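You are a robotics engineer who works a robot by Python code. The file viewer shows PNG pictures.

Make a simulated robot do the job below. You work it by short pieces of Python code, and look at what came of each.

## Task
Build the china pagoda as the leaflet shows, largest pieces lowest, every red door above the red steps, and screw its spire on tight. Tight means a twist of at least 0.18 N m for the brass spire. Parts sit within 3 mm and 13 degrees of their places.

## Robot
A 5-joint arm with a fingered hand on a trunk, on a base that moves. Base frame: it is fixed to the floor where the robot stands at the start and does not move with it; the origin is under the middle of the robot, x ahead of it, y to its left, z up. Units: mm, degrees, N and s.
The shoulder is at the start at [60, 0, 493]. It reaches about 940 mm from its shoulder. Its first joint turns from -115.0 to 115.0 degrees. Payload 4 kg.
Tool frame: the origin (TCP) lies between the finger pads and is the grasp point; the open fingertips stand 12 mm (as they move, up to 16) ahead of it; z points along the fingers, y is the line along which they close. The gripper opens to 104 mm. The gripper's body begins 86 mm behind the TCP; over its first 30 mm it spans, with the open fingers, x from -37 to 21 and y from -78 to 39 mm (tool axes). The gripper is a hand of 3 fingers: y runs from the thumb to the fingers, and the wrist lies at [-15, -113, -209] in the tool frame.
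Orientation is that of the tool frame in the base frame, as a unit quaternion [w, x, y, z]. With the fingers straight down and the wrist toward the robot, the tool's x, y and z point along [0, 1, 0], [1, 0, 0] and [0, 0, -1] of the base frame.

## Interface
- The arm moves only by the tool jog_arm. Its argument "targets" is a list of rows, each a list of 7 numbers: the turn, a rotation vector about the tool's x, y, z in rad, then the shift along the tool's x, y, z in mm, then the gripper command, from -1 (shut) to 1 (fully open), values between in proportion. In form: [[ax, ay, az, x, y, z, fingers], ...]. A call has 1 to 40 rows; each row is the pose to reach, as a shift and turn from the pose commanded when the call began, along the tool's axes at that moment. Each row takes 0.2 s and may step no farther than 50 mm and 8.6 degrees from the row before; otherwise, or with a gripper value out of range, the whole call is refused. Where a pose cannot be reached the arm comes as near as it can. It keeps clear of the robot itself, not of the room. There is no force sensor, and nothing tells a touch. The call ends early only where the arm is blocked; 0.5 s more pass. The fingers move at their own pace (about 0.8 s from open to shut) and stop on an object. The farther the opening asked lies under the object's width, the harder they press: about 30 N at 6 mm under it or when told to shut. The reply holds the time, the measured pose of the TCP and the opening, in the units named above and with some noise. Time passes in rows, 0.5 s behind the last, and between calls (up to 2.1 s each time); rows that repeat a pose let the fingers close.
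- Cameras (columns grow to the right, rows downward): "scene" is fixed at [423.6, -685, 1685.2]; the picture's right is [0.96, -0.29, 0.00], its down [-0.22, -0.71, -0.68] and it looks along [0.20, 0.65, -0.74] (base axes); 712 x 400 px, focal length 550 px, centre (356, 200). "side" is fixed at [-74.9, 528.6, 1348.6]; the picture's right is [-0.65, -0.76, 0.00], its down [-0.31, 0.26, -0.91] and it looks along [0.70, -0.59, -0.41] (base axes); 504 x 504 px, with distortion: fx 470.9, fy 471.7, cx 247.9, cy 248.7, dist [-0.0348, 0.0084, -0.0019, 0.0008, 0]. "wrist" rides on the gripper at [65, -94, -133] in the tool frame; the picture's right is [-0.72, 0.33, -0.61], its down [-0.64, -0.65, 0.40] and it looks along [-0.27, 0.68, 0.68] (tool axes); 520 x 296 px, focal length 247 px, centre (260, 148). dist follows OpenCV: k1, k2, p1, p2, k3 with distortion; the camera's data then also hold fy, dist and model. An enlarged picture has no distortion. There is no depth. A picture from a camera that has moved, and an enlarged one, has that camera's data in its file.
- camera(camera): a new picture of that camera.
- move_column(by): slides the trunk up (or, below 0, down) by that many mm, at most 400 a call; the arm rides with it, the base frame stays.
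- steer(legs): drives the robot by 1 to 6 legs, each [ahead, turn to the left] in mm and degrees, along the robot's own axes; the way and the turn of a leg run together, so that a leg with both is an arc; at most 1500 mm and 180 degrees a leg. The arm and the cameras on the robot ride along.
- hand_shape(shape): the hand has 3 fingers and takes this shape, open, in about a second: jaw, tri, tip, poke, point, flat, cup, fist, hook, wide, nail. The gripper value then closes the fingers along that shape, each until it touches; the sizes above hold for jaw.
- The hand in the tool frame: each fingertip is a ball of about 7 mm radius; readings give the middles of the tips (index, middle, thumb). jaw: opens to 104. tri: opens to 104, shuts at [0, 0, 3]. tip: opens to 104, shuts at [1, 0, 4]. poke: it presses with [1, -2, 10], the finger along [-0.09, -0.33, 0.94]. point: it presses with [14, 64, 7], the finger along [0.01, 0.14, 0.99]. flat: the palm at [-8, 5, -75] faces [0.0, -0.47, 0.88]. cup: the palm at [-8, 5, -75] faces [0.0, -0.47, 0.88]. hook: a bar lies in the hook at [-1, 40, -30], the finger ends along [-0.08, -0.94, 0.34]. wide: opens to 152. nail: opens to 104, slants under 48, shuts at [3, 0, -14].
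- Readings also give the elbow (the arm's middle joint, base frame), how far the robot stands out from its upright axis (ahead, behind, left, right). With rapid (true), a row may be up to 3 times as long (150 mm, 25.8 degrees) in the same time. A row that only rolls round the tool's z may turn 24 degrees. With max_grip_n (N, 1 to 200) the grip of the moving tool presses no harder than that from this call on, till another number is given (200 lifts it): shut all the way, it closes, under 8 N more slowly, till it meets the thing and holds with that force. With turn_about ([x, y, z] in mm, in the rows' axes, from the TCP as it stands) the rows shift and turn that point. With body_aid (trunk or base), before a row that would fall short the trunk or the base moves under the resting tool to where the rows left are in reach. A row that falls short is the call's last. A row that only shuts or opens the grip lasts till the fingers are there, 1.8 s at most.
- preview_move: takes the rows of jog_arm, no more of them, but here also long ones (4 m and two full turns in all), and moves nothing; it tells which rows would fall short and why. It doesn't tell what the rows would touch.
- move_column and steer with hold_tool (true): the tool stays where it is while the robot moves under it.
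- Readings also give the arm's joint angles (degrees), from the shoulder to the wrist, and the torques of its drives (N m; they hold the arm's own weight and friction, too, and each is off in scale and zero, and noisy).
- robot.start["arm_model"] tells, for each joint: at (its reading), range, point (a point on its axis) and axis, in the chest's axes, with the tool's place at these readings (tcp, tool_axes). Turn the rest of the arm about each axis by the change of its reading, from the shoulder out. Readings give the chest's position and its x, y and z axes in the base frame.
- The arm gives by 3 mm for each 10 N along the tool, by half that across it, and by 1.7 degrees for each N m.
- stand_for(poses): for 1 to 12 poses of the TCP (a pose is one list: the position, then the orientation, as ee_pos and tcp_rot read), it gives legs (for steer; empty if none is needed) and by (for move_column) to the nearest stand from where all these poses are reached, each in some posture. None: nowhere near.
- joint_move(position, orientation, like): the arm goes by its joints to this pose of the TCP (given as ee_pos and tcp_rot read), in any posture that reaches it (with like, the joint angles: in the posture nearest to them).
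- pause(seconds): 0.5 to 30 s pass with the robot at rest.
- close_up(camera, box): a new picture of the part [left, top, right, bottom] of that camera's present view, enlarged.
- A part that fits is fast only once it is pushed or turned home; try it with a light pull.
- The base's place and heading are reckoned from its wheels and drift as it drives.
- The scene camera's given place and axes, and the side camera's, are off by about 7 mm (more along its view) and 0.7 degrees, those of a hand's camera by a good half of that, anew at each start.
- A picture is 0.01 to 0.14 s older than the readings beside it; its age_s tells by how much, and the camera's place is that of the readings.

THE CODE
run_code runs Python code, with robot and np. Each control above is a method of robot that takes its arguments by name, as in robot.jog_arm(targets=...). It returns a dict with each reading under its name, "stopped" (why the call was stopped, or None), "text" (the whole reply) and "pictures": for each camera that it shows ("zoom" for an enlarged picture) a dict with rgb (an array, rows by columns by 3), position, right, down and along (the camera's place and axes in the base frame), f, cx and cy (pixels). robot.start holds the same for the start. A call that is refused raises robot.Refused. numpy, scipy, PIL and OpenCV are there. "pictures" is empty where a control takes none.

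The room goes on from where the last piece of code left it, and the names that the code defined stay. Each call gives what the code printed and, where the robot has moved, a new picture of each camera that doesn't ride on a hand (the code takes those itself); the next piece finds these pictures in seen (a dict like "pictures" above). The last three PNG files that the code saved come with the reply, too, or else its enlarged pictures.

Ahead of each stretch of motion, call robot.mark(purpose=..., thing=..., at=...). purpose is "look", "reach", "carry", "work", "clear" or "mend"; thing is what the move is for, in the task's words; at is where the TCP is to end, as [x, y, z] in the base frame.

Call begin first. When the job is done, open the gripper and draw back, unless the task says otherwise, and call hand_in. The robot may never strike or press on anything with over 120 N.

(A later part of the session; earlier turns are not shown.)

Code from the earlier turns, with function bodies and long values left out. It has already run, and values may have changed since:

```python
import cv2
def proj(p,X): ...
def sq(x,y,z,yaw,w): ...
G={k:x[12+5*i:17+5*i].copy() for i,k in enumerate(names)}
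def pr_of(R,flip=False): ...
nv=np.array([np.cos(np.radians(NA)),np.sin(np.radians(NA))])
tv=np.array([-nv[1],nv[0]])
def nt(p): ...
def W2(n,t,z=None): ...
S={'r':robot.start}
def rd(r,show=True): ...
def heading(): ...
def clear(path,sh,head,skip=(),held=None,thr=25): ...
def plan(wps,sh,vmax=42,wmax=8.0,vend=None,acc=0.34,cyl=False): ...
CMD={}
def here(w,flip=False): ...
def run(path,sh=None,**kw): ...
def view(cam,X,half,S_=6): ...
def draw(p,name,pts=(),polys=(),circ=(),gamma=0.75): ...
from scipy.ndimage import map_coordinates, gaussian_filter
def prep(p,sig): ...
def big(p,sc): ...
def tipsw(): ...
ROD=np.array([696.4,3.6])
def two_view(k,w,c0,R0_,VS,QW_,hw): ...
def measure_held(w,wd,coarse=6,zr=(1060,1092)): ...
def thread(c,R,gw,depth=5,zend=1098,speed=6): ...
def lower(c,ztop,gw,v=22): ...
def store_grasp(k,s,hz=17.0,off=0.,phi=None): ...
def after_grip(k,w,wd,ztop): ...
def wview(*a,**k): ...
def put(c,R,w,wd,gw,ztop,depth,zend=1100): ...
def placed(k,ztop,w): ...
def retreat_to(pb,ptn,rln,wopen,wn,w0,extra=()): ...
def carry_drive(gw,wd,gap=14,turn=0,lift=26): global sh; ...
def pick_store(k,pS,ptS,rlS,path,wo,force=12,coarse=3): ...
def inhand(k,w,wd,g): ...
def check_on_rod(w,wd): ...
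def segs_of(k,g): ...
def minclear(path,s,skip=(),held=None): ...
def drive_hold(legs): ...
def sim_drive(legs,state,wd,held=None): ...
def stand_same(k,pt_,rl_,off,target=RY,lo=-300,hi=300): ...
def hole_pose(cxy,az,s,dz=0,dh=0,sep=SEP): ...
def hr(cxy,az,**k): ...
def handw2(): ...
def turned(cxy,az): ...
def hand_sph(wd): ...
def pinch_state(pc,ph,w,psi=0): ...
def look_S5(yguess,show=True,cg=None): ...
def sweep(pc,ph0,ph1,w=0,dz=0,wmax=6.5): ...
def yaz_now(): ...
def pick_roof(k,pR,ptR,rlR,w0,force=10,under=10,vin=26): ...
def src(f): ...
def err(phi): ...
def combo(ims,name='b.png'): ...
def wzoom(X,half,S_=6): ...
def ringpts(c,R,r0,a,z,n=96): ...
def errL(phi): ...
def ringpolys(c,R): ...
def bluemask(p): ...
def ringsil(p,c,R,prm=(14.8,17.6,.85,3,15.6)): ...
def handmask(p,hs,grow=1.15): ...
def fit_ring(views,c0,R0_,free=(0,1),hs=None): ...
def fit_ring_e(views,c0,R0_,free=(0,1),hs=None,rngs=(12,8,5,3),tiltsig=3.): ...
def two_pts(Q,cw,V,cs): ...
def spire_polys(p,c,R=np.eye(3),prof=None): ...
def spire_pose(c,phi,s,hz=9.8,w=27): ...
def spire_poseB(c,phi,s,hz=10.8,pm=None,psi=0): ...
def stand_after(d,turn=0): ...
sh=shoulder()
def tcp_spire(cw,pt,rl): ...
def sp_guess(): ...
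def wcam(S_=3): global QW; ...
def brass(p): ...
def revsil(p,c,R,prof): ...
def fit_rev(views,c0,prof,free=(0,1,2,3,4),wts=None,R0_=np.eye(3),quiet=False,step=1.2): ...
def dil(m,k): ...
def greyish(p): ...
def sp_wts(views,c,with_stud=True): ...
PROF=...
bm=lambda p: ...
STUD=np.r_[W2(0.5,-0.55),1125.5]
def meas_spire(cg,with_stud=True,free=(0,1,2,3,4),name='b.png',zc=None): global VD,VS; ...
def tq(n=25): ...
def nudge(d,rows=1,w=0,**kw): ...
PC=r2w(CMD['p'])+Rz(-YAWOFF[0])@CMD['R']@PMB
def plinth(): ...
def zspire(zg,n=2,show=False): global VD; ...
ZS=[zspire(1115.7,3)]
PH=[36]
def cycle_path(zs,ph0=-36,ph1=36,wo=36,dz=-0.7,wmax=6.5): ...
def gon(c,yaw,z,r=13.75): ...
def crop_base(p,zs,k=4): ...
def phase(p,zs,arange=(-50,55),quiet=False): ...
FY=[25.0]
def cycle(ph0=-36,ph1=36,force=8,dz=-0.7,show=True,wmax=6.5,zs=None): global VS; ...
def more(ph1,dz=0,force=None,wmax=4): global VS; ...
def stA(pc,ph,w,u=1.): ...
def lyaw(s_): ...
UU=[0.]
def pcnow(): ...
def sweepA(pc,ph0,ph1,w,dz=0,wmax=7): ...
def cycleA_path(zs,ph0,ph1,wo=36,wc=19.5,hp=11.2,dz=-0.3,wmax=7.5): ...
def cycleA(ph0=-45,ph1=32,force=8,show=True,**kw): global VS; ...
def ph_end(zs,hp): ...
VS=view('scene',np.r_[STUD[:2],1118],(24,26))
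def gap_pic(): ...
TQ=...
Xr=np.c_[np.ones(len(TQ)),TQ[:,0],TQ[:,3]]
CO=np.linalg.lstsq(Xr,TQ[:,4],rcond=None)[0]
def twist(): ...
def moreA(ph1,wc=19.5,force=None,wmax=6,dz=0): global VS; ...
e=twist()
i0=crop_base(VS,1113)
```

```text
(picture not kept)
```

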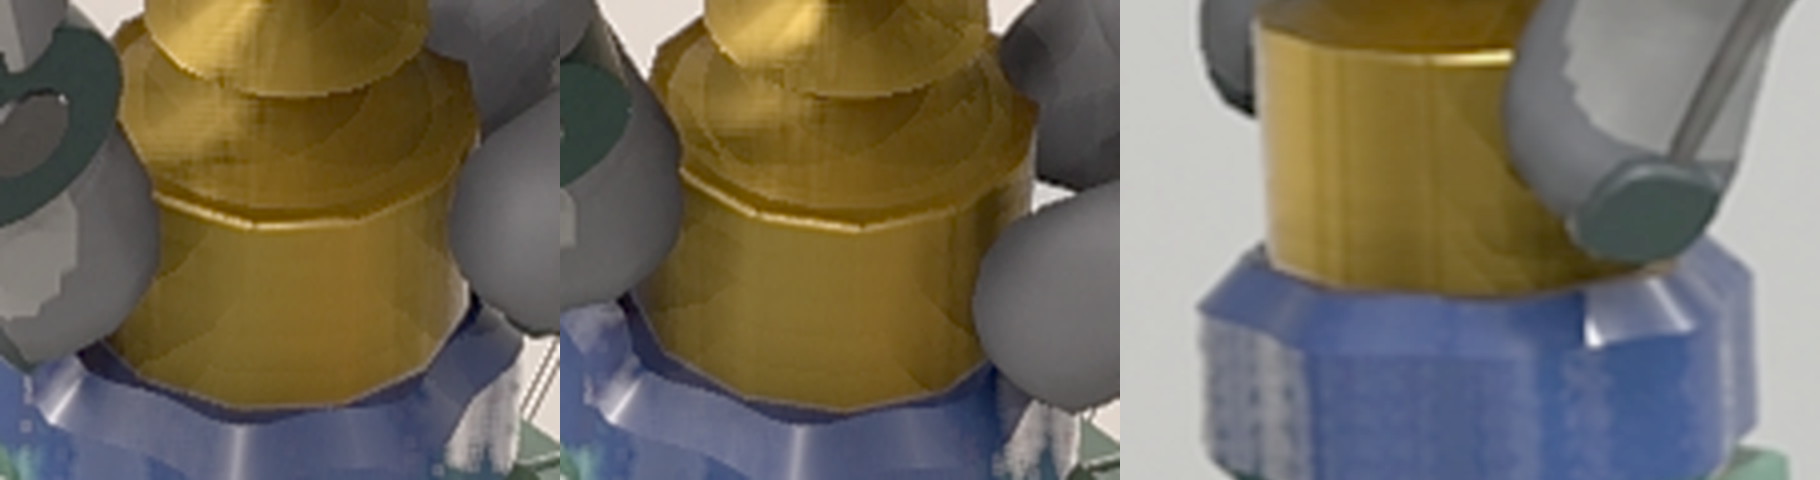

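```python
ZE=[1112.28]
for i in range(4):
    cycleA(-46,22,10,hp=12.6,show=False,dz=-0.1); e=twist(); ZE.append(ZS[-1])
    if e>0.07 or ZE[-2]-ZE[-1]<0.08 or abs((FY[-2]-FY[-1]+15)%30-15)>5: break
plinth(); print(ZE); combo([crop_base(VS,1113),gap_pic()])
```

```text
t 519.8 stop None ee [700.3, 8.4, 1129.7] w 21.7 q [-88.8, 15.7, 101.5, 22.1, 34.5] tq [-0.07, -13.63, -11.29, -0.84, 0.1] base [125.6, -157.5, -70.0] chest z 1133.5
[[4.7, 19.1, 3.9], [-10.5, 16.0, 2.9], [-0.4, -17.8, 3.7]] hand turned 68.3
 spire lat -0.36 z 1112.17 (+-0.00) cost 54
 facet yaw 15.5 rms 0.13 (worst 0.23) mean radial -0.18
 facet change (cw, mod 30) 28.0, if it followed 8.3
 twist over free running 0.042 N m
t 528.3 stop None ee [699.7, 8.4, 1129.6] w 21.7 q [-88.8, 15.7, 101.4, 22.0, 34.4] tq [-0.52, -13.58, -10.7, -0.6, 0.15] base [125.6, -157.5, -70.0] chest z 1133.5
[[6.8, 17.9, 4.2], [-10.5, 16.0, 2.9], [-0.4, -17.8, 3.7]] hand turned 68.3
 spire lat -0.42 z 1111.98 (+-0.00) cost 52
 facet yaw 20.5 rms 0.14 (worst 0.23) mean radial -0.33
 facet change (cw, mod 30) 25.0, if it followed 8.3
 twist over free running 0.153 N m
plinth moved [0.5  0.53] -0.4
[1112.28, np.float64(1112.1689474716775), np.float64(1111.9758047714822)]
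at 528 s; pictures: scene, side, a.png, b.png
```

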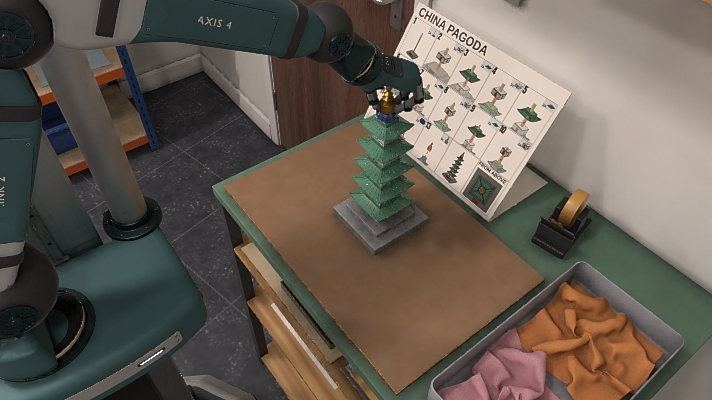

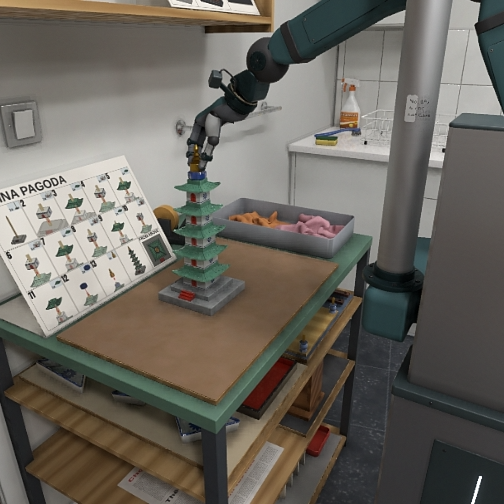

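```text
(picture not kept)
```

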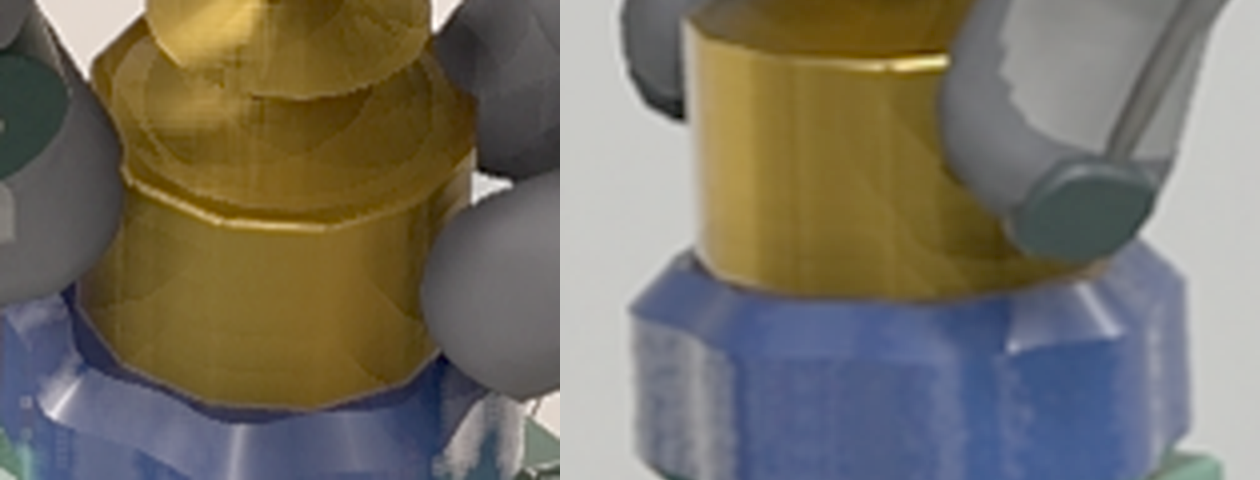

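```python
PC[:2]+=0.4*(nv[:2]+tv[:2])
cycleA(-14,9,15,hp=12.4,show=False,dz=0,wc=18.5,wmax=5); e=twist(); plinth(); combo([crop_base(VS,1113),gap_pic()])
```

```text
t 534.6 stop None ee [702.3, 10.2, 1129.5] w 20.7 q [-89.7, 17.6, 96.8, 26.7, 14.6] tq [-1.04, -15.54, -12.3, -1.02, 0.18] base [125.6, -157.5, -70.0] chest z 1133.5
[[6.9, 17.5, 4.1], [-11.3, 15.0, 2.4], [-1.5, -18.0, 2.4]] hand turned 28.9
 spire lat -0.57 z 1111.60 (+-0.00) cost 65
 facet yaw 6.0 rms 0.14 (worst 0.24) mean radial -0.76
 facet change (cw, mod 30) 14.5, if it followed 28.9
 twist over free running 0.035 N m
plinth moved [0.52 0.6 ] -0.42
at 535 s; pictures: scene, side, a.png, b.png
```

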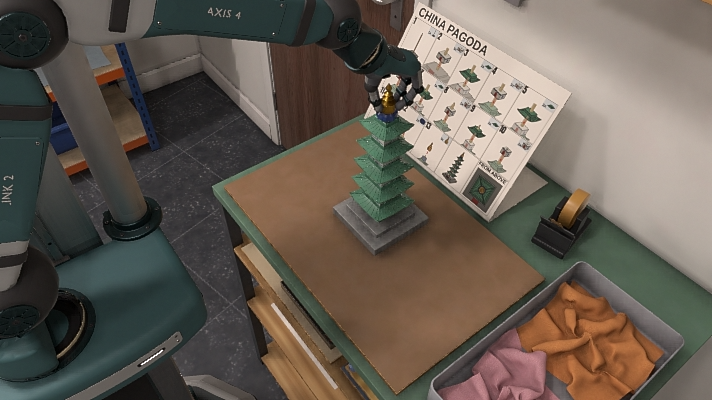

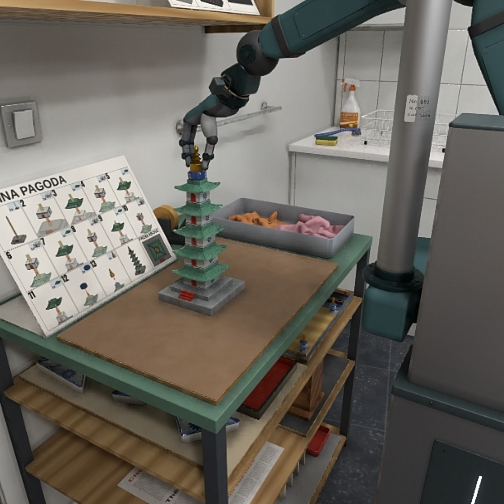

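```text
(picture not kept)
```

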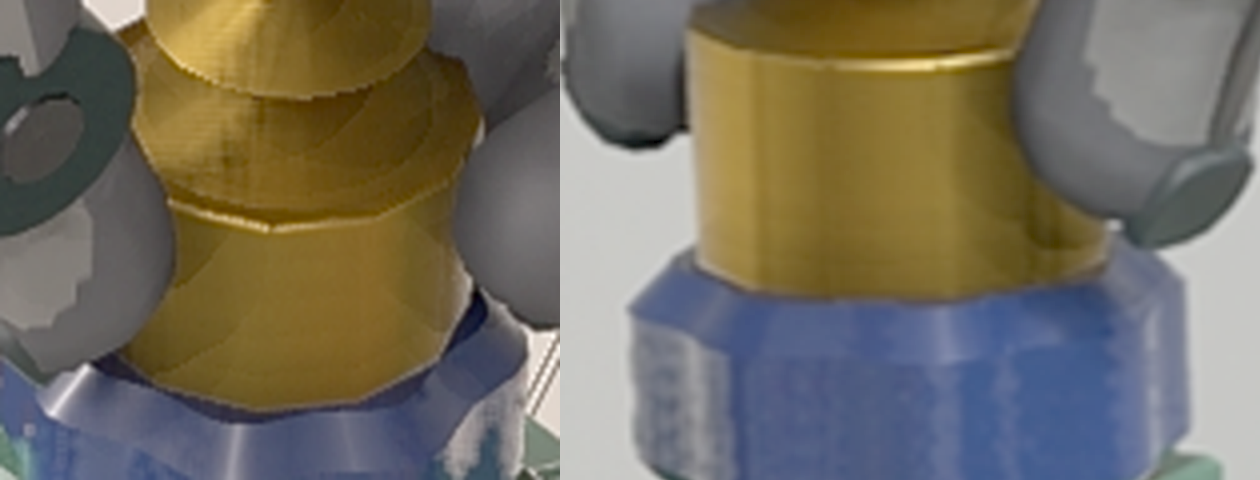

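```python
moreA(22,wc=18.5,wmax=4)
for _ in range(2):
    rd(robot.pause(seconds=0.5)); twist()
plinth(); combo([crop_base(VS,1113),gap_pic()])
```

```text
t 536.3 stop None ee [702.5, 8.2, 1129.0] w 21.4 q [-88.8, 15.7, 101.5, 21.8, 34.5] tq [-0.25, -14.37, -11.86, -0.91, 0.19] base [125.6, -157.5, -70.0] chest z 1133.5
[[6.9, 16.5, 4.0], [-11.3, 15.0, 2.4], [0.5, -18.0, 2.4]] hand turned 16.3
 spire lat -0.54 z 1111.92 (+-0.00) cost 54
 facet yaw 20.0 rms 0.15 (worst 0.22) mean radial -0.45
 facet change cw 16.0
 twist over free running 0.124 N m
t 536.8 stop None ee [702.5, 8.2, 1129.0] w 21.3 q [-88.8, 15.7, 101.5, 21.8, 34.4] tq [-0.45, -14.31, -11.69, -0.98, 0.19] base [125.6, -157.5, -70.0] chest z 1133.6
 twist over free running 0.092 N m
t 537.3 stop None ee [702.5, 8.2, 1128.9] w 21.5 q [-88.8, 15.7, 101.5, 21.8, 34.4] tq [-0.45, -14.54, -11.48, -1.01, 0.25] base [125.6, -157.5, -70.0] chest z 1133.6
 twist over free running 0.158 N m
plinth moved [0.53 0.64] -0.43
at 537 s; pictures: scene, side, b.png
```

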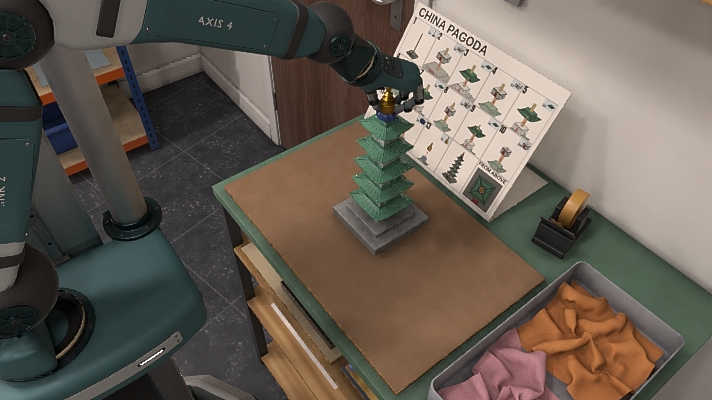

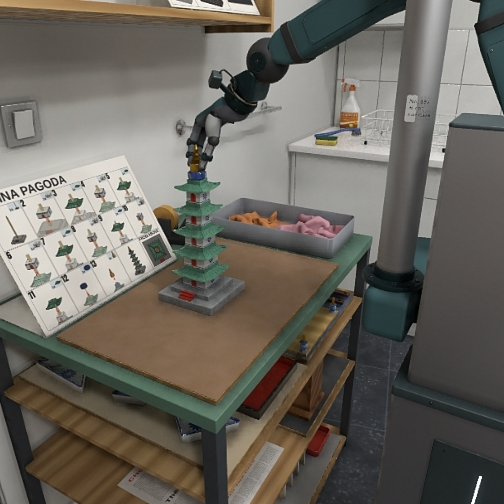

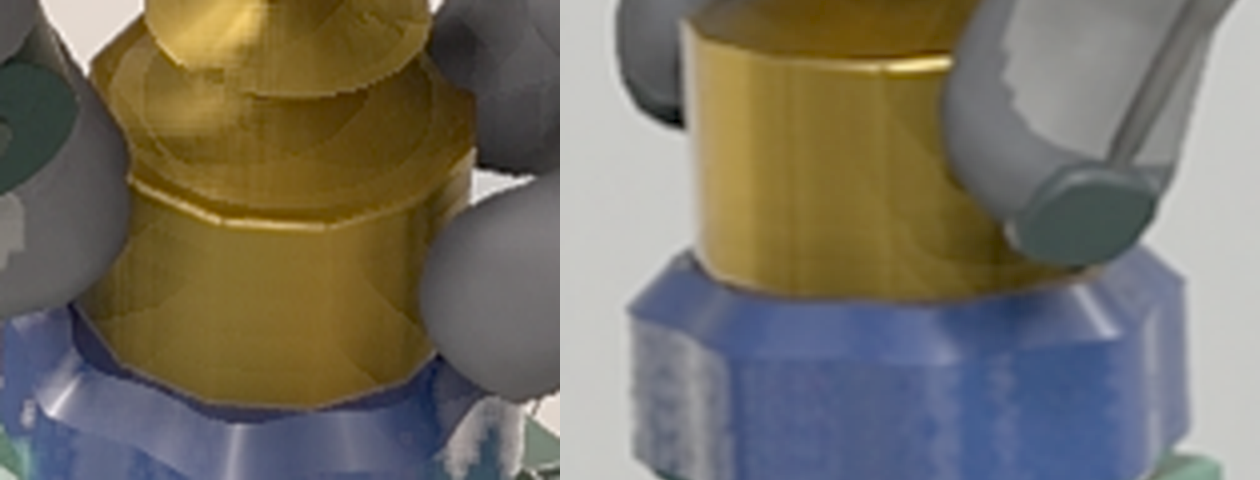

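```python
def twists(n=1):
    E=[twist()]
    for _ in range(n): rd(robot.pause(seconds=0.5)); E.append(twist())
    k=np.sin(np.radians(pr_of(CMD['R'])[1]))-CO[1]; print('mean twist %.3f'%(np.mean(E)/k)); return np.mean(E)/k
ZS[-1]=1111.92
cycleA(-30,22,15,hp=12.6,show=False,dz=0,wc=18.5,wmax=6); tw=twists(1); plinth(); combo([crop_base(VS,1113),gap_pic()])
```

```text
t 545.2 stop None ee [702.6, 8.0, 1129.4] w 21.2 q [-88.8, 15.6, 101.5, 21.9, 34.3] tq [-0.37, -14.34, -10.42, -0.59, 0.17] base [125.6, -157.5, -70.0] chest z 1133.5
[[5.3, 18.1, 3.6], [-11.3, 15.0, 2.4], [-0.3, -19.1, 2.7]] hand turned 59.4
 spire lat -0.60 z 1111.78 (+-0.00) cost 52
 facet yaw 20.0 rms 0.16 (worst 0.23) mean radial -0.60
 facet change (cw, mod 30) 0.0, if it followed 29.4
 twist over free running 0.189 N m
t 545.7 stop None ee [702.6, 8.0, 1129.5] w 21.1 q [-88.8, 15.7, 101.5, 21.9, 34.2] tq [-0.59, -13.99, -10.51, -0.6, 0.19] base [125.6, -157.5, -70.0] chest z 1133.6
 twist over free running 0.199 N m
mean twist 0.194
plinth moved [0.48 0.85] -0.52
at 546 s; pictures: scene, side, a.png, b.png
```

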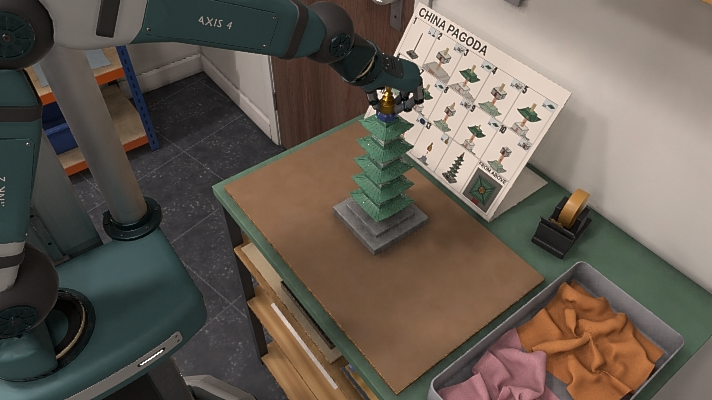

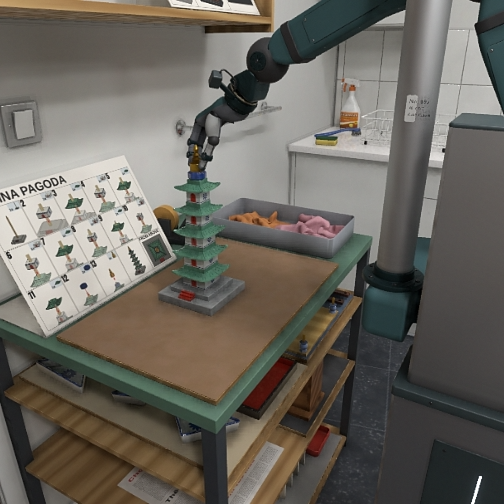

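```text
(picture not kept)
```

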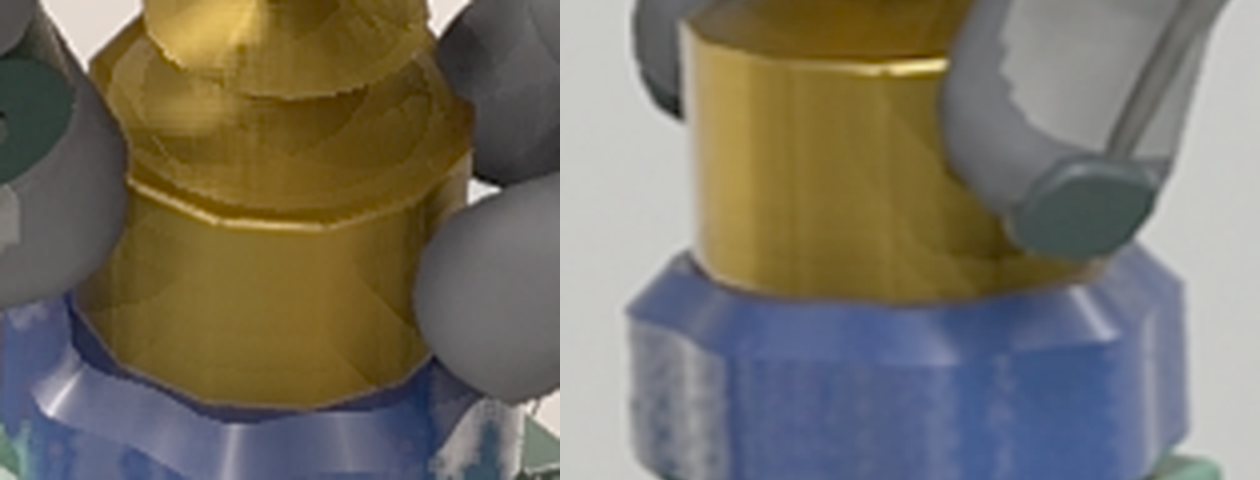

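```python
PC[:2]+=0.25*tv[:2]
cycleA(-24,9,20,hp=12.6,show=False,dz=0,wc=17.5,wmax=5); e=twist(); plinth(); i0=crop_base(VS,1113)
if e<0.2:
    moreA(22,wc=17.5,wmax=4); tw=twists(1); plinth()
combo([i0,crop_base(VS,1113),gap_pic()])
```

```text
t 552.9 stop None ee [701.0, 10.9, 1130.3] w 21.2 q [-89.8, 17.7, 96.6, 27.1, 14.7] tq [-1.38, -14.7, -11.21, -0.96, 0.37] base [125.6, -157.6, -70.0] chest z 1133.6
[[5.3, 18.1, 3.6], [-11.8, 14.5, 1.9], [-1.4, -17.6, 1.6]] hand turned 38.4
 spire lat -0.91 z 1111.39 (+-0.00) cost 63
 facet yaw 6.5 rms 0.15 (worst 0.22) mean radial -1.17
 facet change (cw, mod 30) 13.5, if it followed 8.4
 twist over free running 0.266 N m
plinth moved [0.6  0.98] -0.54
at 553 s; pictures: scene, side, a.png, b.png
```

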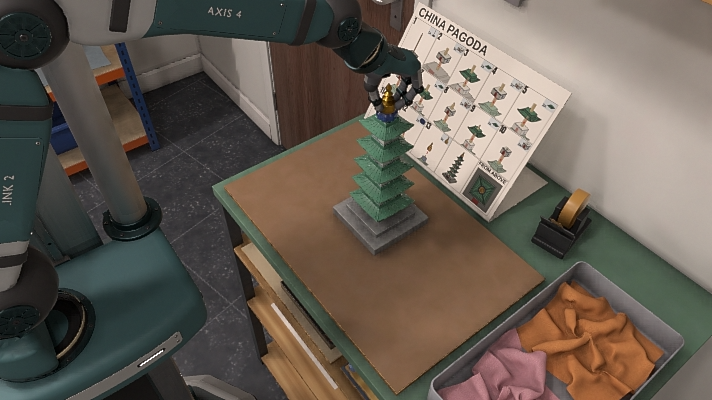

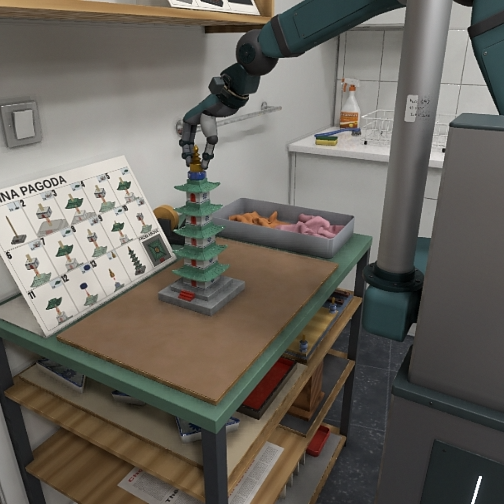

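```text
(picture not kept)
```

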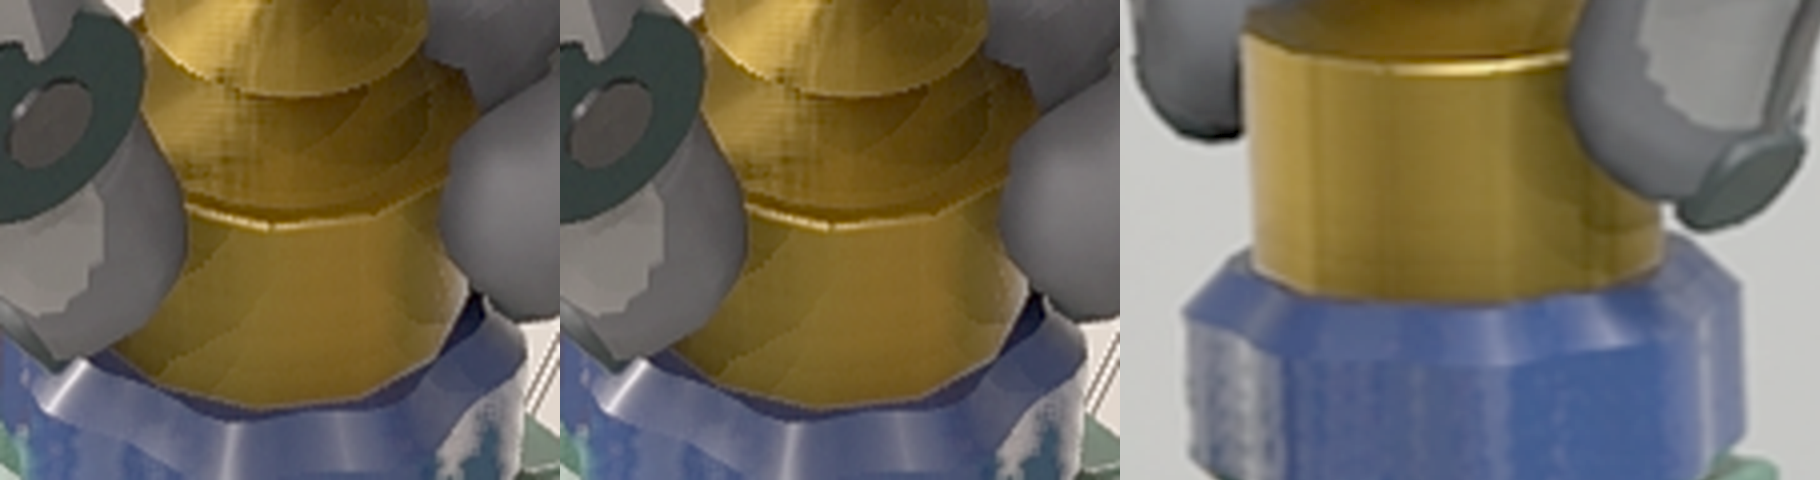

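```python
moreA(20,wc=17.5,wmax=3.5); tw=twists(1); plinth()
combo([i0,crop_base(VS,1113),gap_pic()])
```

```text
t 554.5 stop None ee [701.1, 9.0, 1130.8] w 21.0 q [-88.9, 16.0, 100.7, 22.7, 31.3] tq [-3.66, -12.62, -11.15, -1.12, 0.48] base [125.6, -157.6, -70.0] chest z 1133.1
[[5.3, 18.1, 3.6], [-10.9, 14.2, 2.5], [-0.9, -17.4, 2.0]] hand turned 14.0
 spire lat -0.96 z 1111.68 (+-0.00) cost 58
 facet yaw 20.5 rms 0.17 (worst 0.22) mean radial -0.97
 facet change cw 16.0
 twist over free running 0.241 N m
 twist over free running 0.241 N m
t 555.0 stop None ee [701.1, 9.1, 1130.8] w 21.0 q [-88.9, 16.0, 100.7, 22.7, 31.4] tq [-3.24, -13.18, -11.04, -1.03, 0.47] base [125.6, -157.6, -70.0] chest z 1133.1
 twist over free running 0.277 N m
mean twist 0.259
plinth moved [0.64 1.21] -0.61
at 555 s; pictures: scene, side, b.png
```

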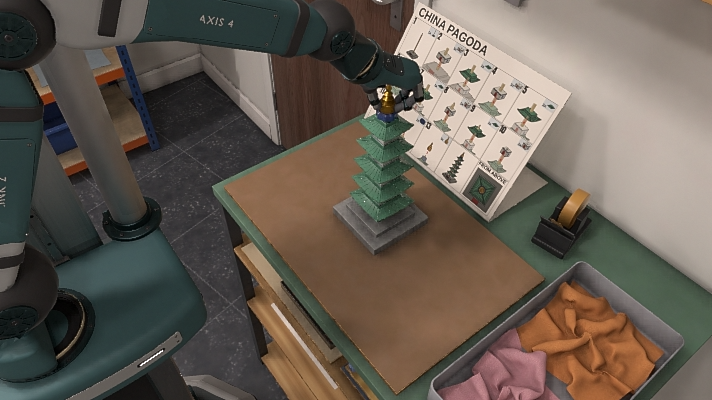

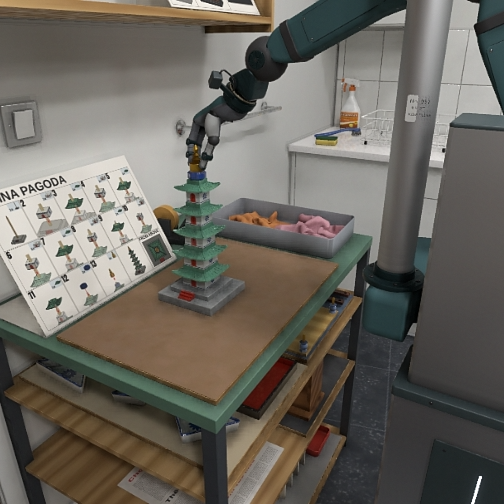

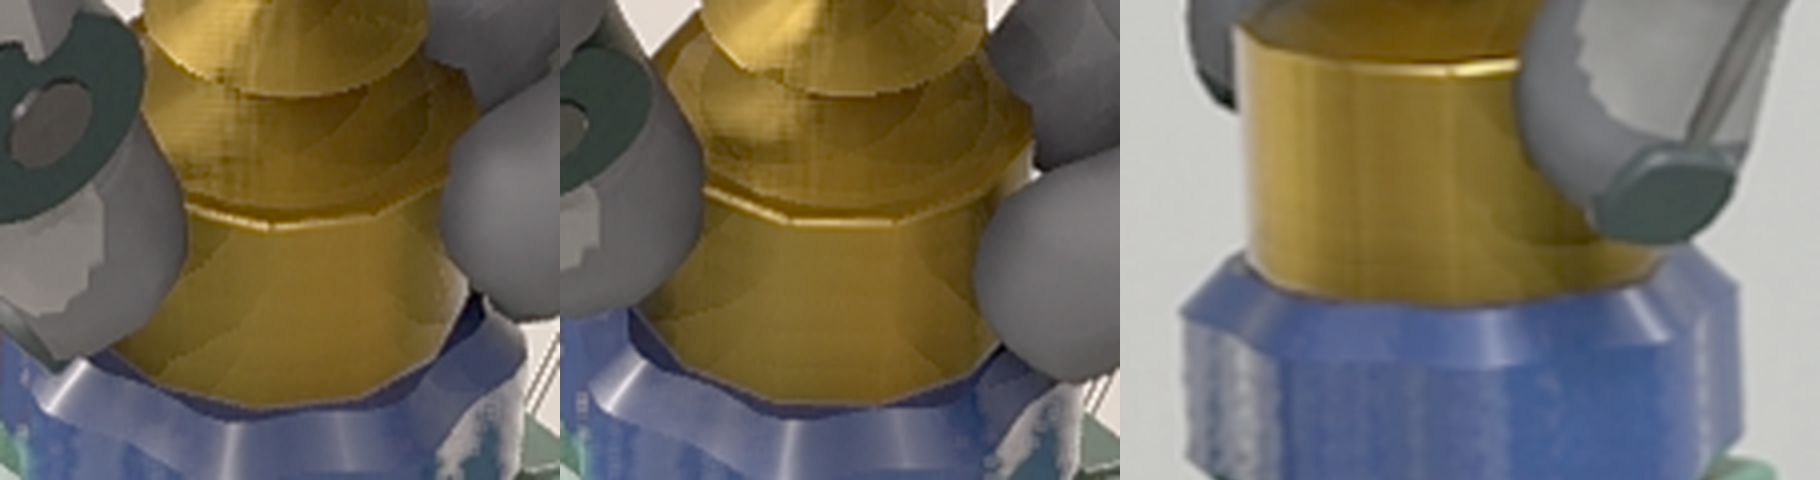

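```python
PC[:2]-=0.3*tv[:2]; ZS[-1]=1111.7
cycleA(-30,22,20,hp=12.4,show=False,dz=0,wc=19.5,wmax=5); tw=twists(2); plinth(); combo([crop_base(VS,1113),gap_pic()])
```

```text
t 563.6 stop None ee [700.5, 9.1, 1130.3] w 19.7 q [-88.8, 15.6, 101.8, 21.4, 34.6] tq [-0.08, -13.56, -10.5, -0.55, 0.06] base [125.6, -157.6, -70.0] chest z 1133.3
[[5.9, 17.9, 4.5], [-11.3, 14.6, 3.3], [-0.4, -19.1, 3.3]] hand turned 59.4
 spire lat -0.69 z 1111.64 (+-0.00) cost 52
 facet yaw 26.0 rms 0.14 (worst 0.22) mean radial -0.79
 facet change (cw, mod 30) 24.5, if it followed 29.4
 twist over free running 0.078 N m
t 564.1 stop None ee [700.8, 9.2, 1130.5] w 19.1 q [-88.8, 15.6, 101.7, 21.5, 34.5] tq [-0.02, -13.58, -9.92, -0.28, 0.08] base [125.6, -157.5, -70.0] chest z 1133.3
 twist over free running 0.188 N m
t 564.6 stop None ee [700.8, 8.9, 1130.4] w 18.9 q [-88.8, 15.6, 101.7, 21.5, 34.5] tq [0.06, -13.28, -9.76, -0.36, 0.06] base [125.6, -157.5, -70.0] chest z 1133.3
 twist over free running 0.143 N m
mean twist 0.136
plinth moved [0.46 1.07] -0.67
at 565 s; pictures: scene, side, a.png, b.png
```

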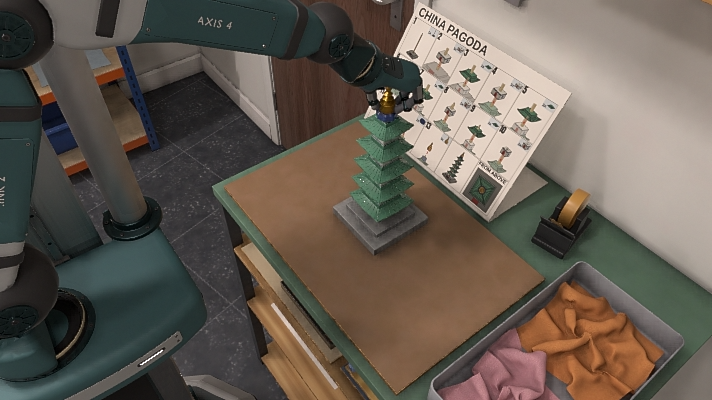

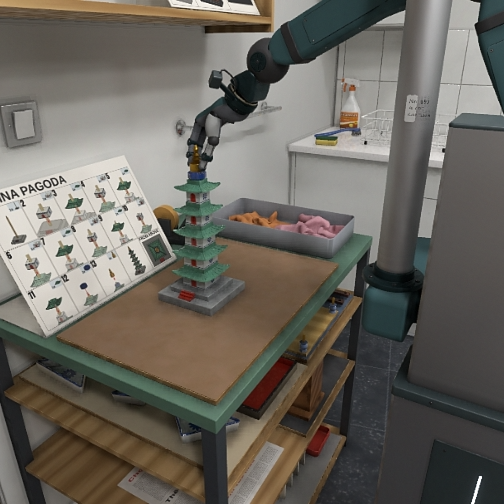

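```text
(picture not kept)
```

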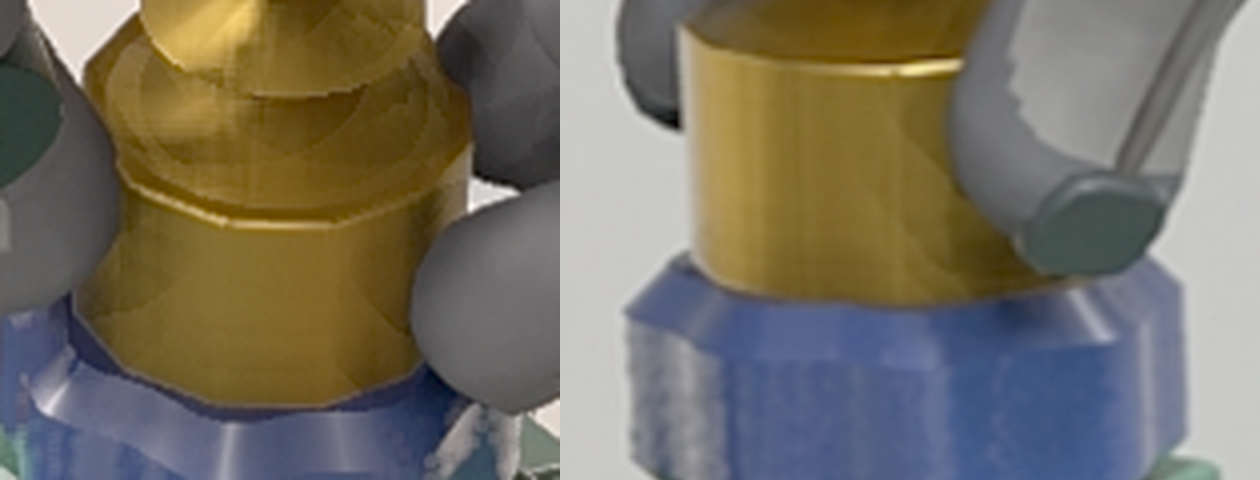

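```python
def backB(ph0,zs,hp=11.3,wo=36):
    pc=np.r_[PC[:2],zs+hp+1.06]; pcs=pcnow(); n=int(abs(PH[0]-ph0)/7)+2
    W=[stA(pcs+(pc-pcs)*min(1,2*s_),PH[0]+(ph0-PH[0])*s_,wo,UU[0]*(1-min(1,2*s_))) for s_ in np.linspace(0,1,n)]
    back=plan(W,sh,wmax=8.2); cl=back[-1].copy(); cl[5]=0
    return np.vstack([here(wo),back,cl,cl,cl])
SHOT=[]
def shot():
    global VS
    VS=view('scene',np.r_[STUD[:2],1128],(24,26)); D_=view('side',np.r_[STUD[:2],1110],(24,36)); SHOT.append((VS,D_)); return crop_base(VS,1113,3)
def rimphase(p,zs=1111.7):
    """vertex angle (mod 30) from the bright upper rim of the base"""
    c=np.r_[STUD[:2]+0.2*nv[:2]+1.2*tv[:2],zs]; v=np.array(p['position'])-c; a0=np.degrees(np.arctan2(v[1],v[0])); ch=prep(p,.6)
    A=np.arange(a0-32,a0+42,1.); rr=np.arange(11.0,15.8,.05); out=[]
    for z,fn in ((0,lambda c_:-np.gradient(gaussian_filter(c_[0]-c_[2],(0.7,2)),axis=1)),):
        X=np.array([[c[0]+r*np.cos(np.radians(a)),c[1]+r*np.sin(np.radians(a)),zs+z] for a in A for r in rr]); u=(proj(p,X)-.5).astype(np.float32)
        g_=fn([cv2.remap(k_.astype(np.float32),u[:,0].reshape(len(A),-1),u[:,1].reshape(len(A),-1),cv2.INTER_CUBIC) for k_ in ch]); r=rr[g_.argmax(1)]
        B_=np.stack([np.ones_like(A),np.cos(np.radians(A)),np.sin(np.radians(A))],1); best=[]
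        for yw in np.arange(0,30,.5):
            e=r-13.3/np.cos(np.radians((A-yw)%30-15)); best.append((np.std(e-B_@np.linalg.lstsq(B_,e,rcond=None)[0]),yw))
        print(' facet yaw %.1f (rms %.2f, worst %.2f)'%(min(best)[1],min(best)[0],max(best)[0])); return min(best)[1]
ims=[shot()]; rimphase(VS)
pa=backB(-20,1111.7); p2=pa.copy(); p2[:,5]=np.maximum(p2[:,5],20); clear(p2,sh,heading(),skip=('rod',),thr=20)
run(pa,max_grip_n=24); PH[0]=-20; UU[0]=0.; print(S['r']['fingertips']); ims.append(shot()); rimphase(VS); twist()
def moreB(ph1,wmax=3.5,force=None):
    y0=yaz_now(); kw={} if force is None else dict(max_grip_n=force); run(sweep(pcnow(),PH[0],ph1,0,0,wmax),**kw); PH[0]=ph1; print(S['r']['fingertips'],'hand turned %.1f'%(y0-yaz_now()))
    ims.append(shot()); rimphase(VS); twist(); plinth()
moreB(-6); combo(ims)
```

```text
facet yaw 26.0 (rms 0.13, worst 0.28)
rows 15 clear {'R5': (17.2, 0, 9), 'L': (1.3, 0, 9)}
 q min [-93.  16.  94.  22. -31. 496.] max [-89.  19. 102.  30.  35. 530.]
t 569.5 stop None ee [699.0, 13.8, 1127.5] w 17.6 q [-93.0, 17.2, 97.8, 23.7, -31.0] tq [-0.03, -15.01, -12.37, -1.19, 0.02] base [125.6, -157.5, -70.0] chest z 1133.2
[[8.0, 16.3, 4.2], [-12.1, 17.2, 4.0], [-0.1, -18.2, 3.0]]
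 facet yaw 25.5 (rms 0.21, worst 0.35)
 twist over free running -0.163 N m
t 571.6 stop None ee [701.1, 15.1, 1128.3] w 16.6 q [-91.7, 19.2, 93.6, 29.9, -10.2] tq [1.34, -16.38, -13.46, -1.45, 0.23] base [125.6, -157.5, -70.0] chest z 1133.2
[[8.0, 14.1, 4.3], [-11.6, 16.9, 3.5], [-2.9, -18.6, 3.0]] hand turned 17.9
 facet yaw 23.5 (rms 0.13, worst 0.30)
 twist over free running 0.092 N m
plinth moved [0.69 0.99] -0.73
at 572 s; pictures: scene, side, b.png
```

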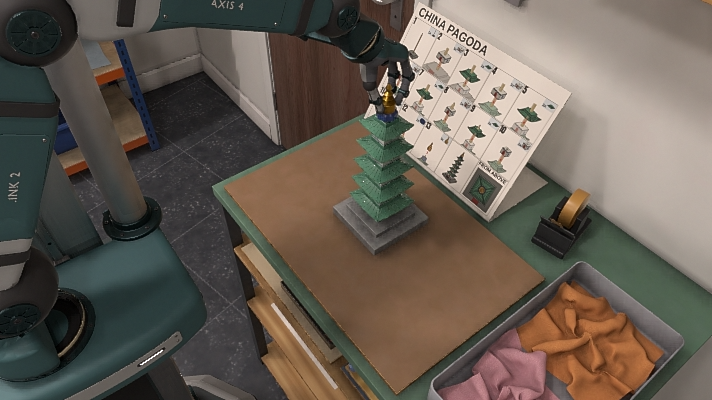

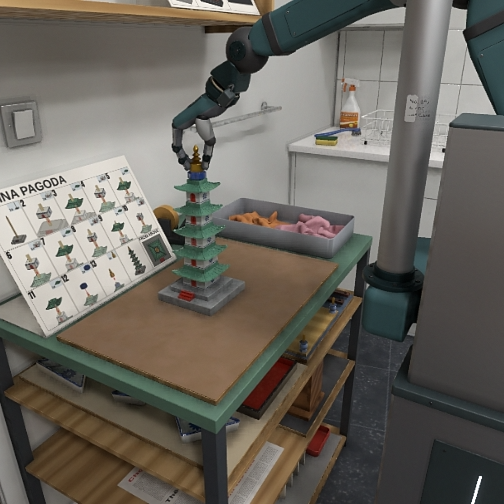

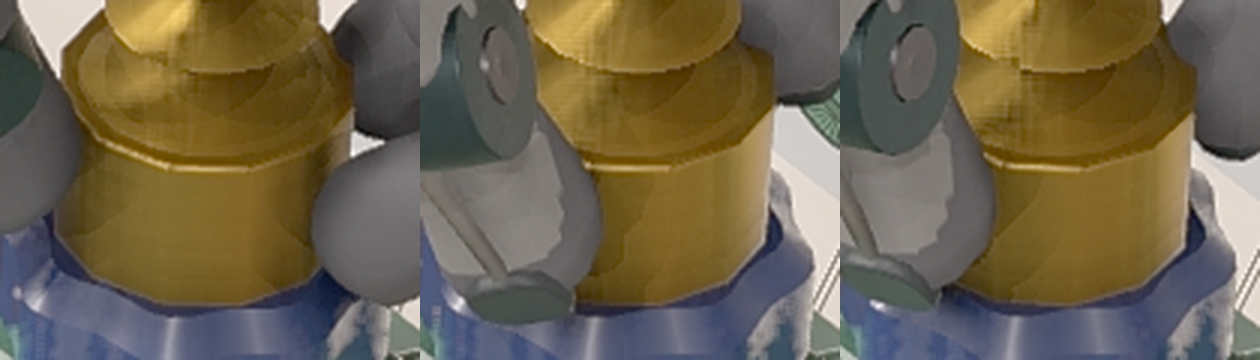

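```python
ims=ims[-1:]; moreB(6); combo(ims)
```

```text
t 573.4 stop None ee [703.0, 18.7, 1129.6] w 8.2 q [-90.6, 18.8, 94.6, 29.0, 10.1] tq [3.24, -15.26, -8.14, 0.52, -0.23] base [125.6, -157.5, -70.0] chest z 1133.1
[[7.0, 5.3, 1.6], [-11.0, 9.5, 2.2], [10.5, 2.5, -3.0]] hand turned 17.0
 facet yaw 9.5 (rms 0.96, worst 1.07)
 twist over free running 0.203 N m
plinth moved [0.31 1.06] -0.31
at 573 s; pictures: scene, side, b.png
```

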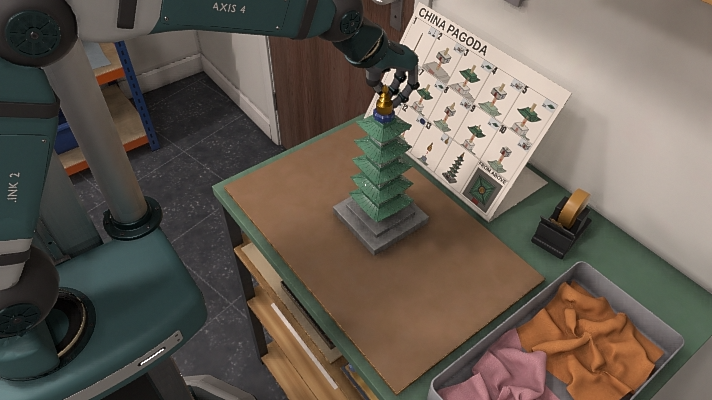

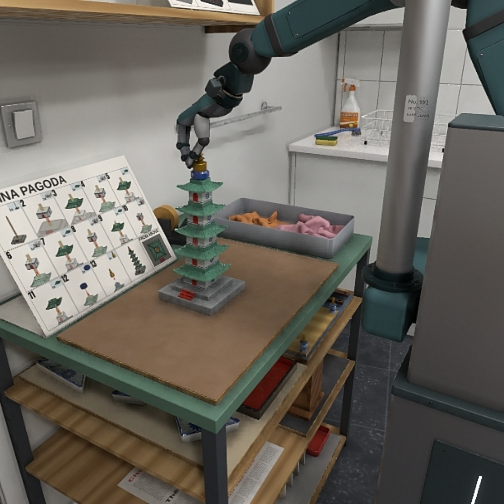

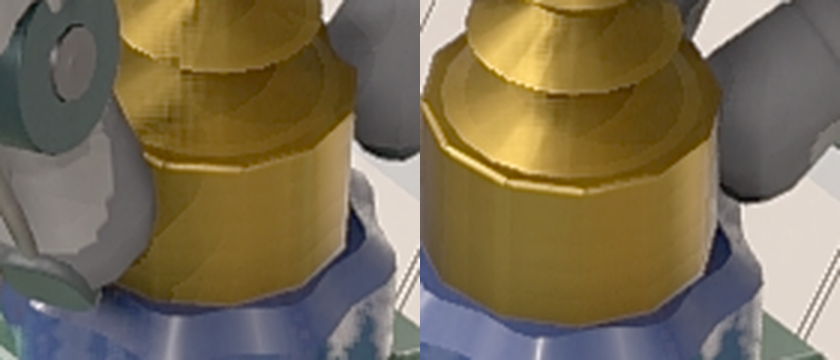

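```python
VS=view('scene',np.r_[STUD[:2],1135],(34,36)); VD=view('side',np.r_[STUD[:2],1135],(34,36)); wcam(); ZW=wzoom(np.r_[STUD[:2],1128],(60,44))
ref=spire_polys(VS,np.r_[STUD[:2],1111.7])[:1]
combo([draw(big(VS,2),None,gamma=.6,circ=tipsw(),polys=ref),draw(big(VD,2),None,gamma=.6,circ=tipsw(),polys=spire_polys(VD,np.r_[STUD[:2],1111.7])[:1])],'b.png')
V2=view('side',np.r_[ROD,975],(52,84),5); V3=view('scene',np.r_[ROD,975],(56,84),5)
combo([draw(V2,None,gamma=.7,polys=[sq(*G['B']),sq(*G['R5'])]),draw(V3,None,gamma=.7,polys=[sq(*G['B']),sq(*G['R5'])]),draw(ZW,None,gamma=.6)],'c.png')
cF,RF=fit_rev([VS,VD],np.r_[W2(-5,2),1112],PROF,free=(0,1,2,3,4),wts=sp_wts([VS,VD],np.r_[W2(-5,2),1112],False))
print([nt(t_).round(1).tolist()+[round(t_[2],1)] for t_ in tipsw()])
```

```text
rev fit cost 91.2 nt [-6.38  0.07] z 1114.05 lean nt [-2.17 -1.42]
[[7.3, 10.0, np.float64(1126.9)], [8.6, -8.3, np.float64(1124.2)], [5.0, 13.3, np.float64(1131.9)]]
at 573 s; pictures: a.png, b.png, c.png
```

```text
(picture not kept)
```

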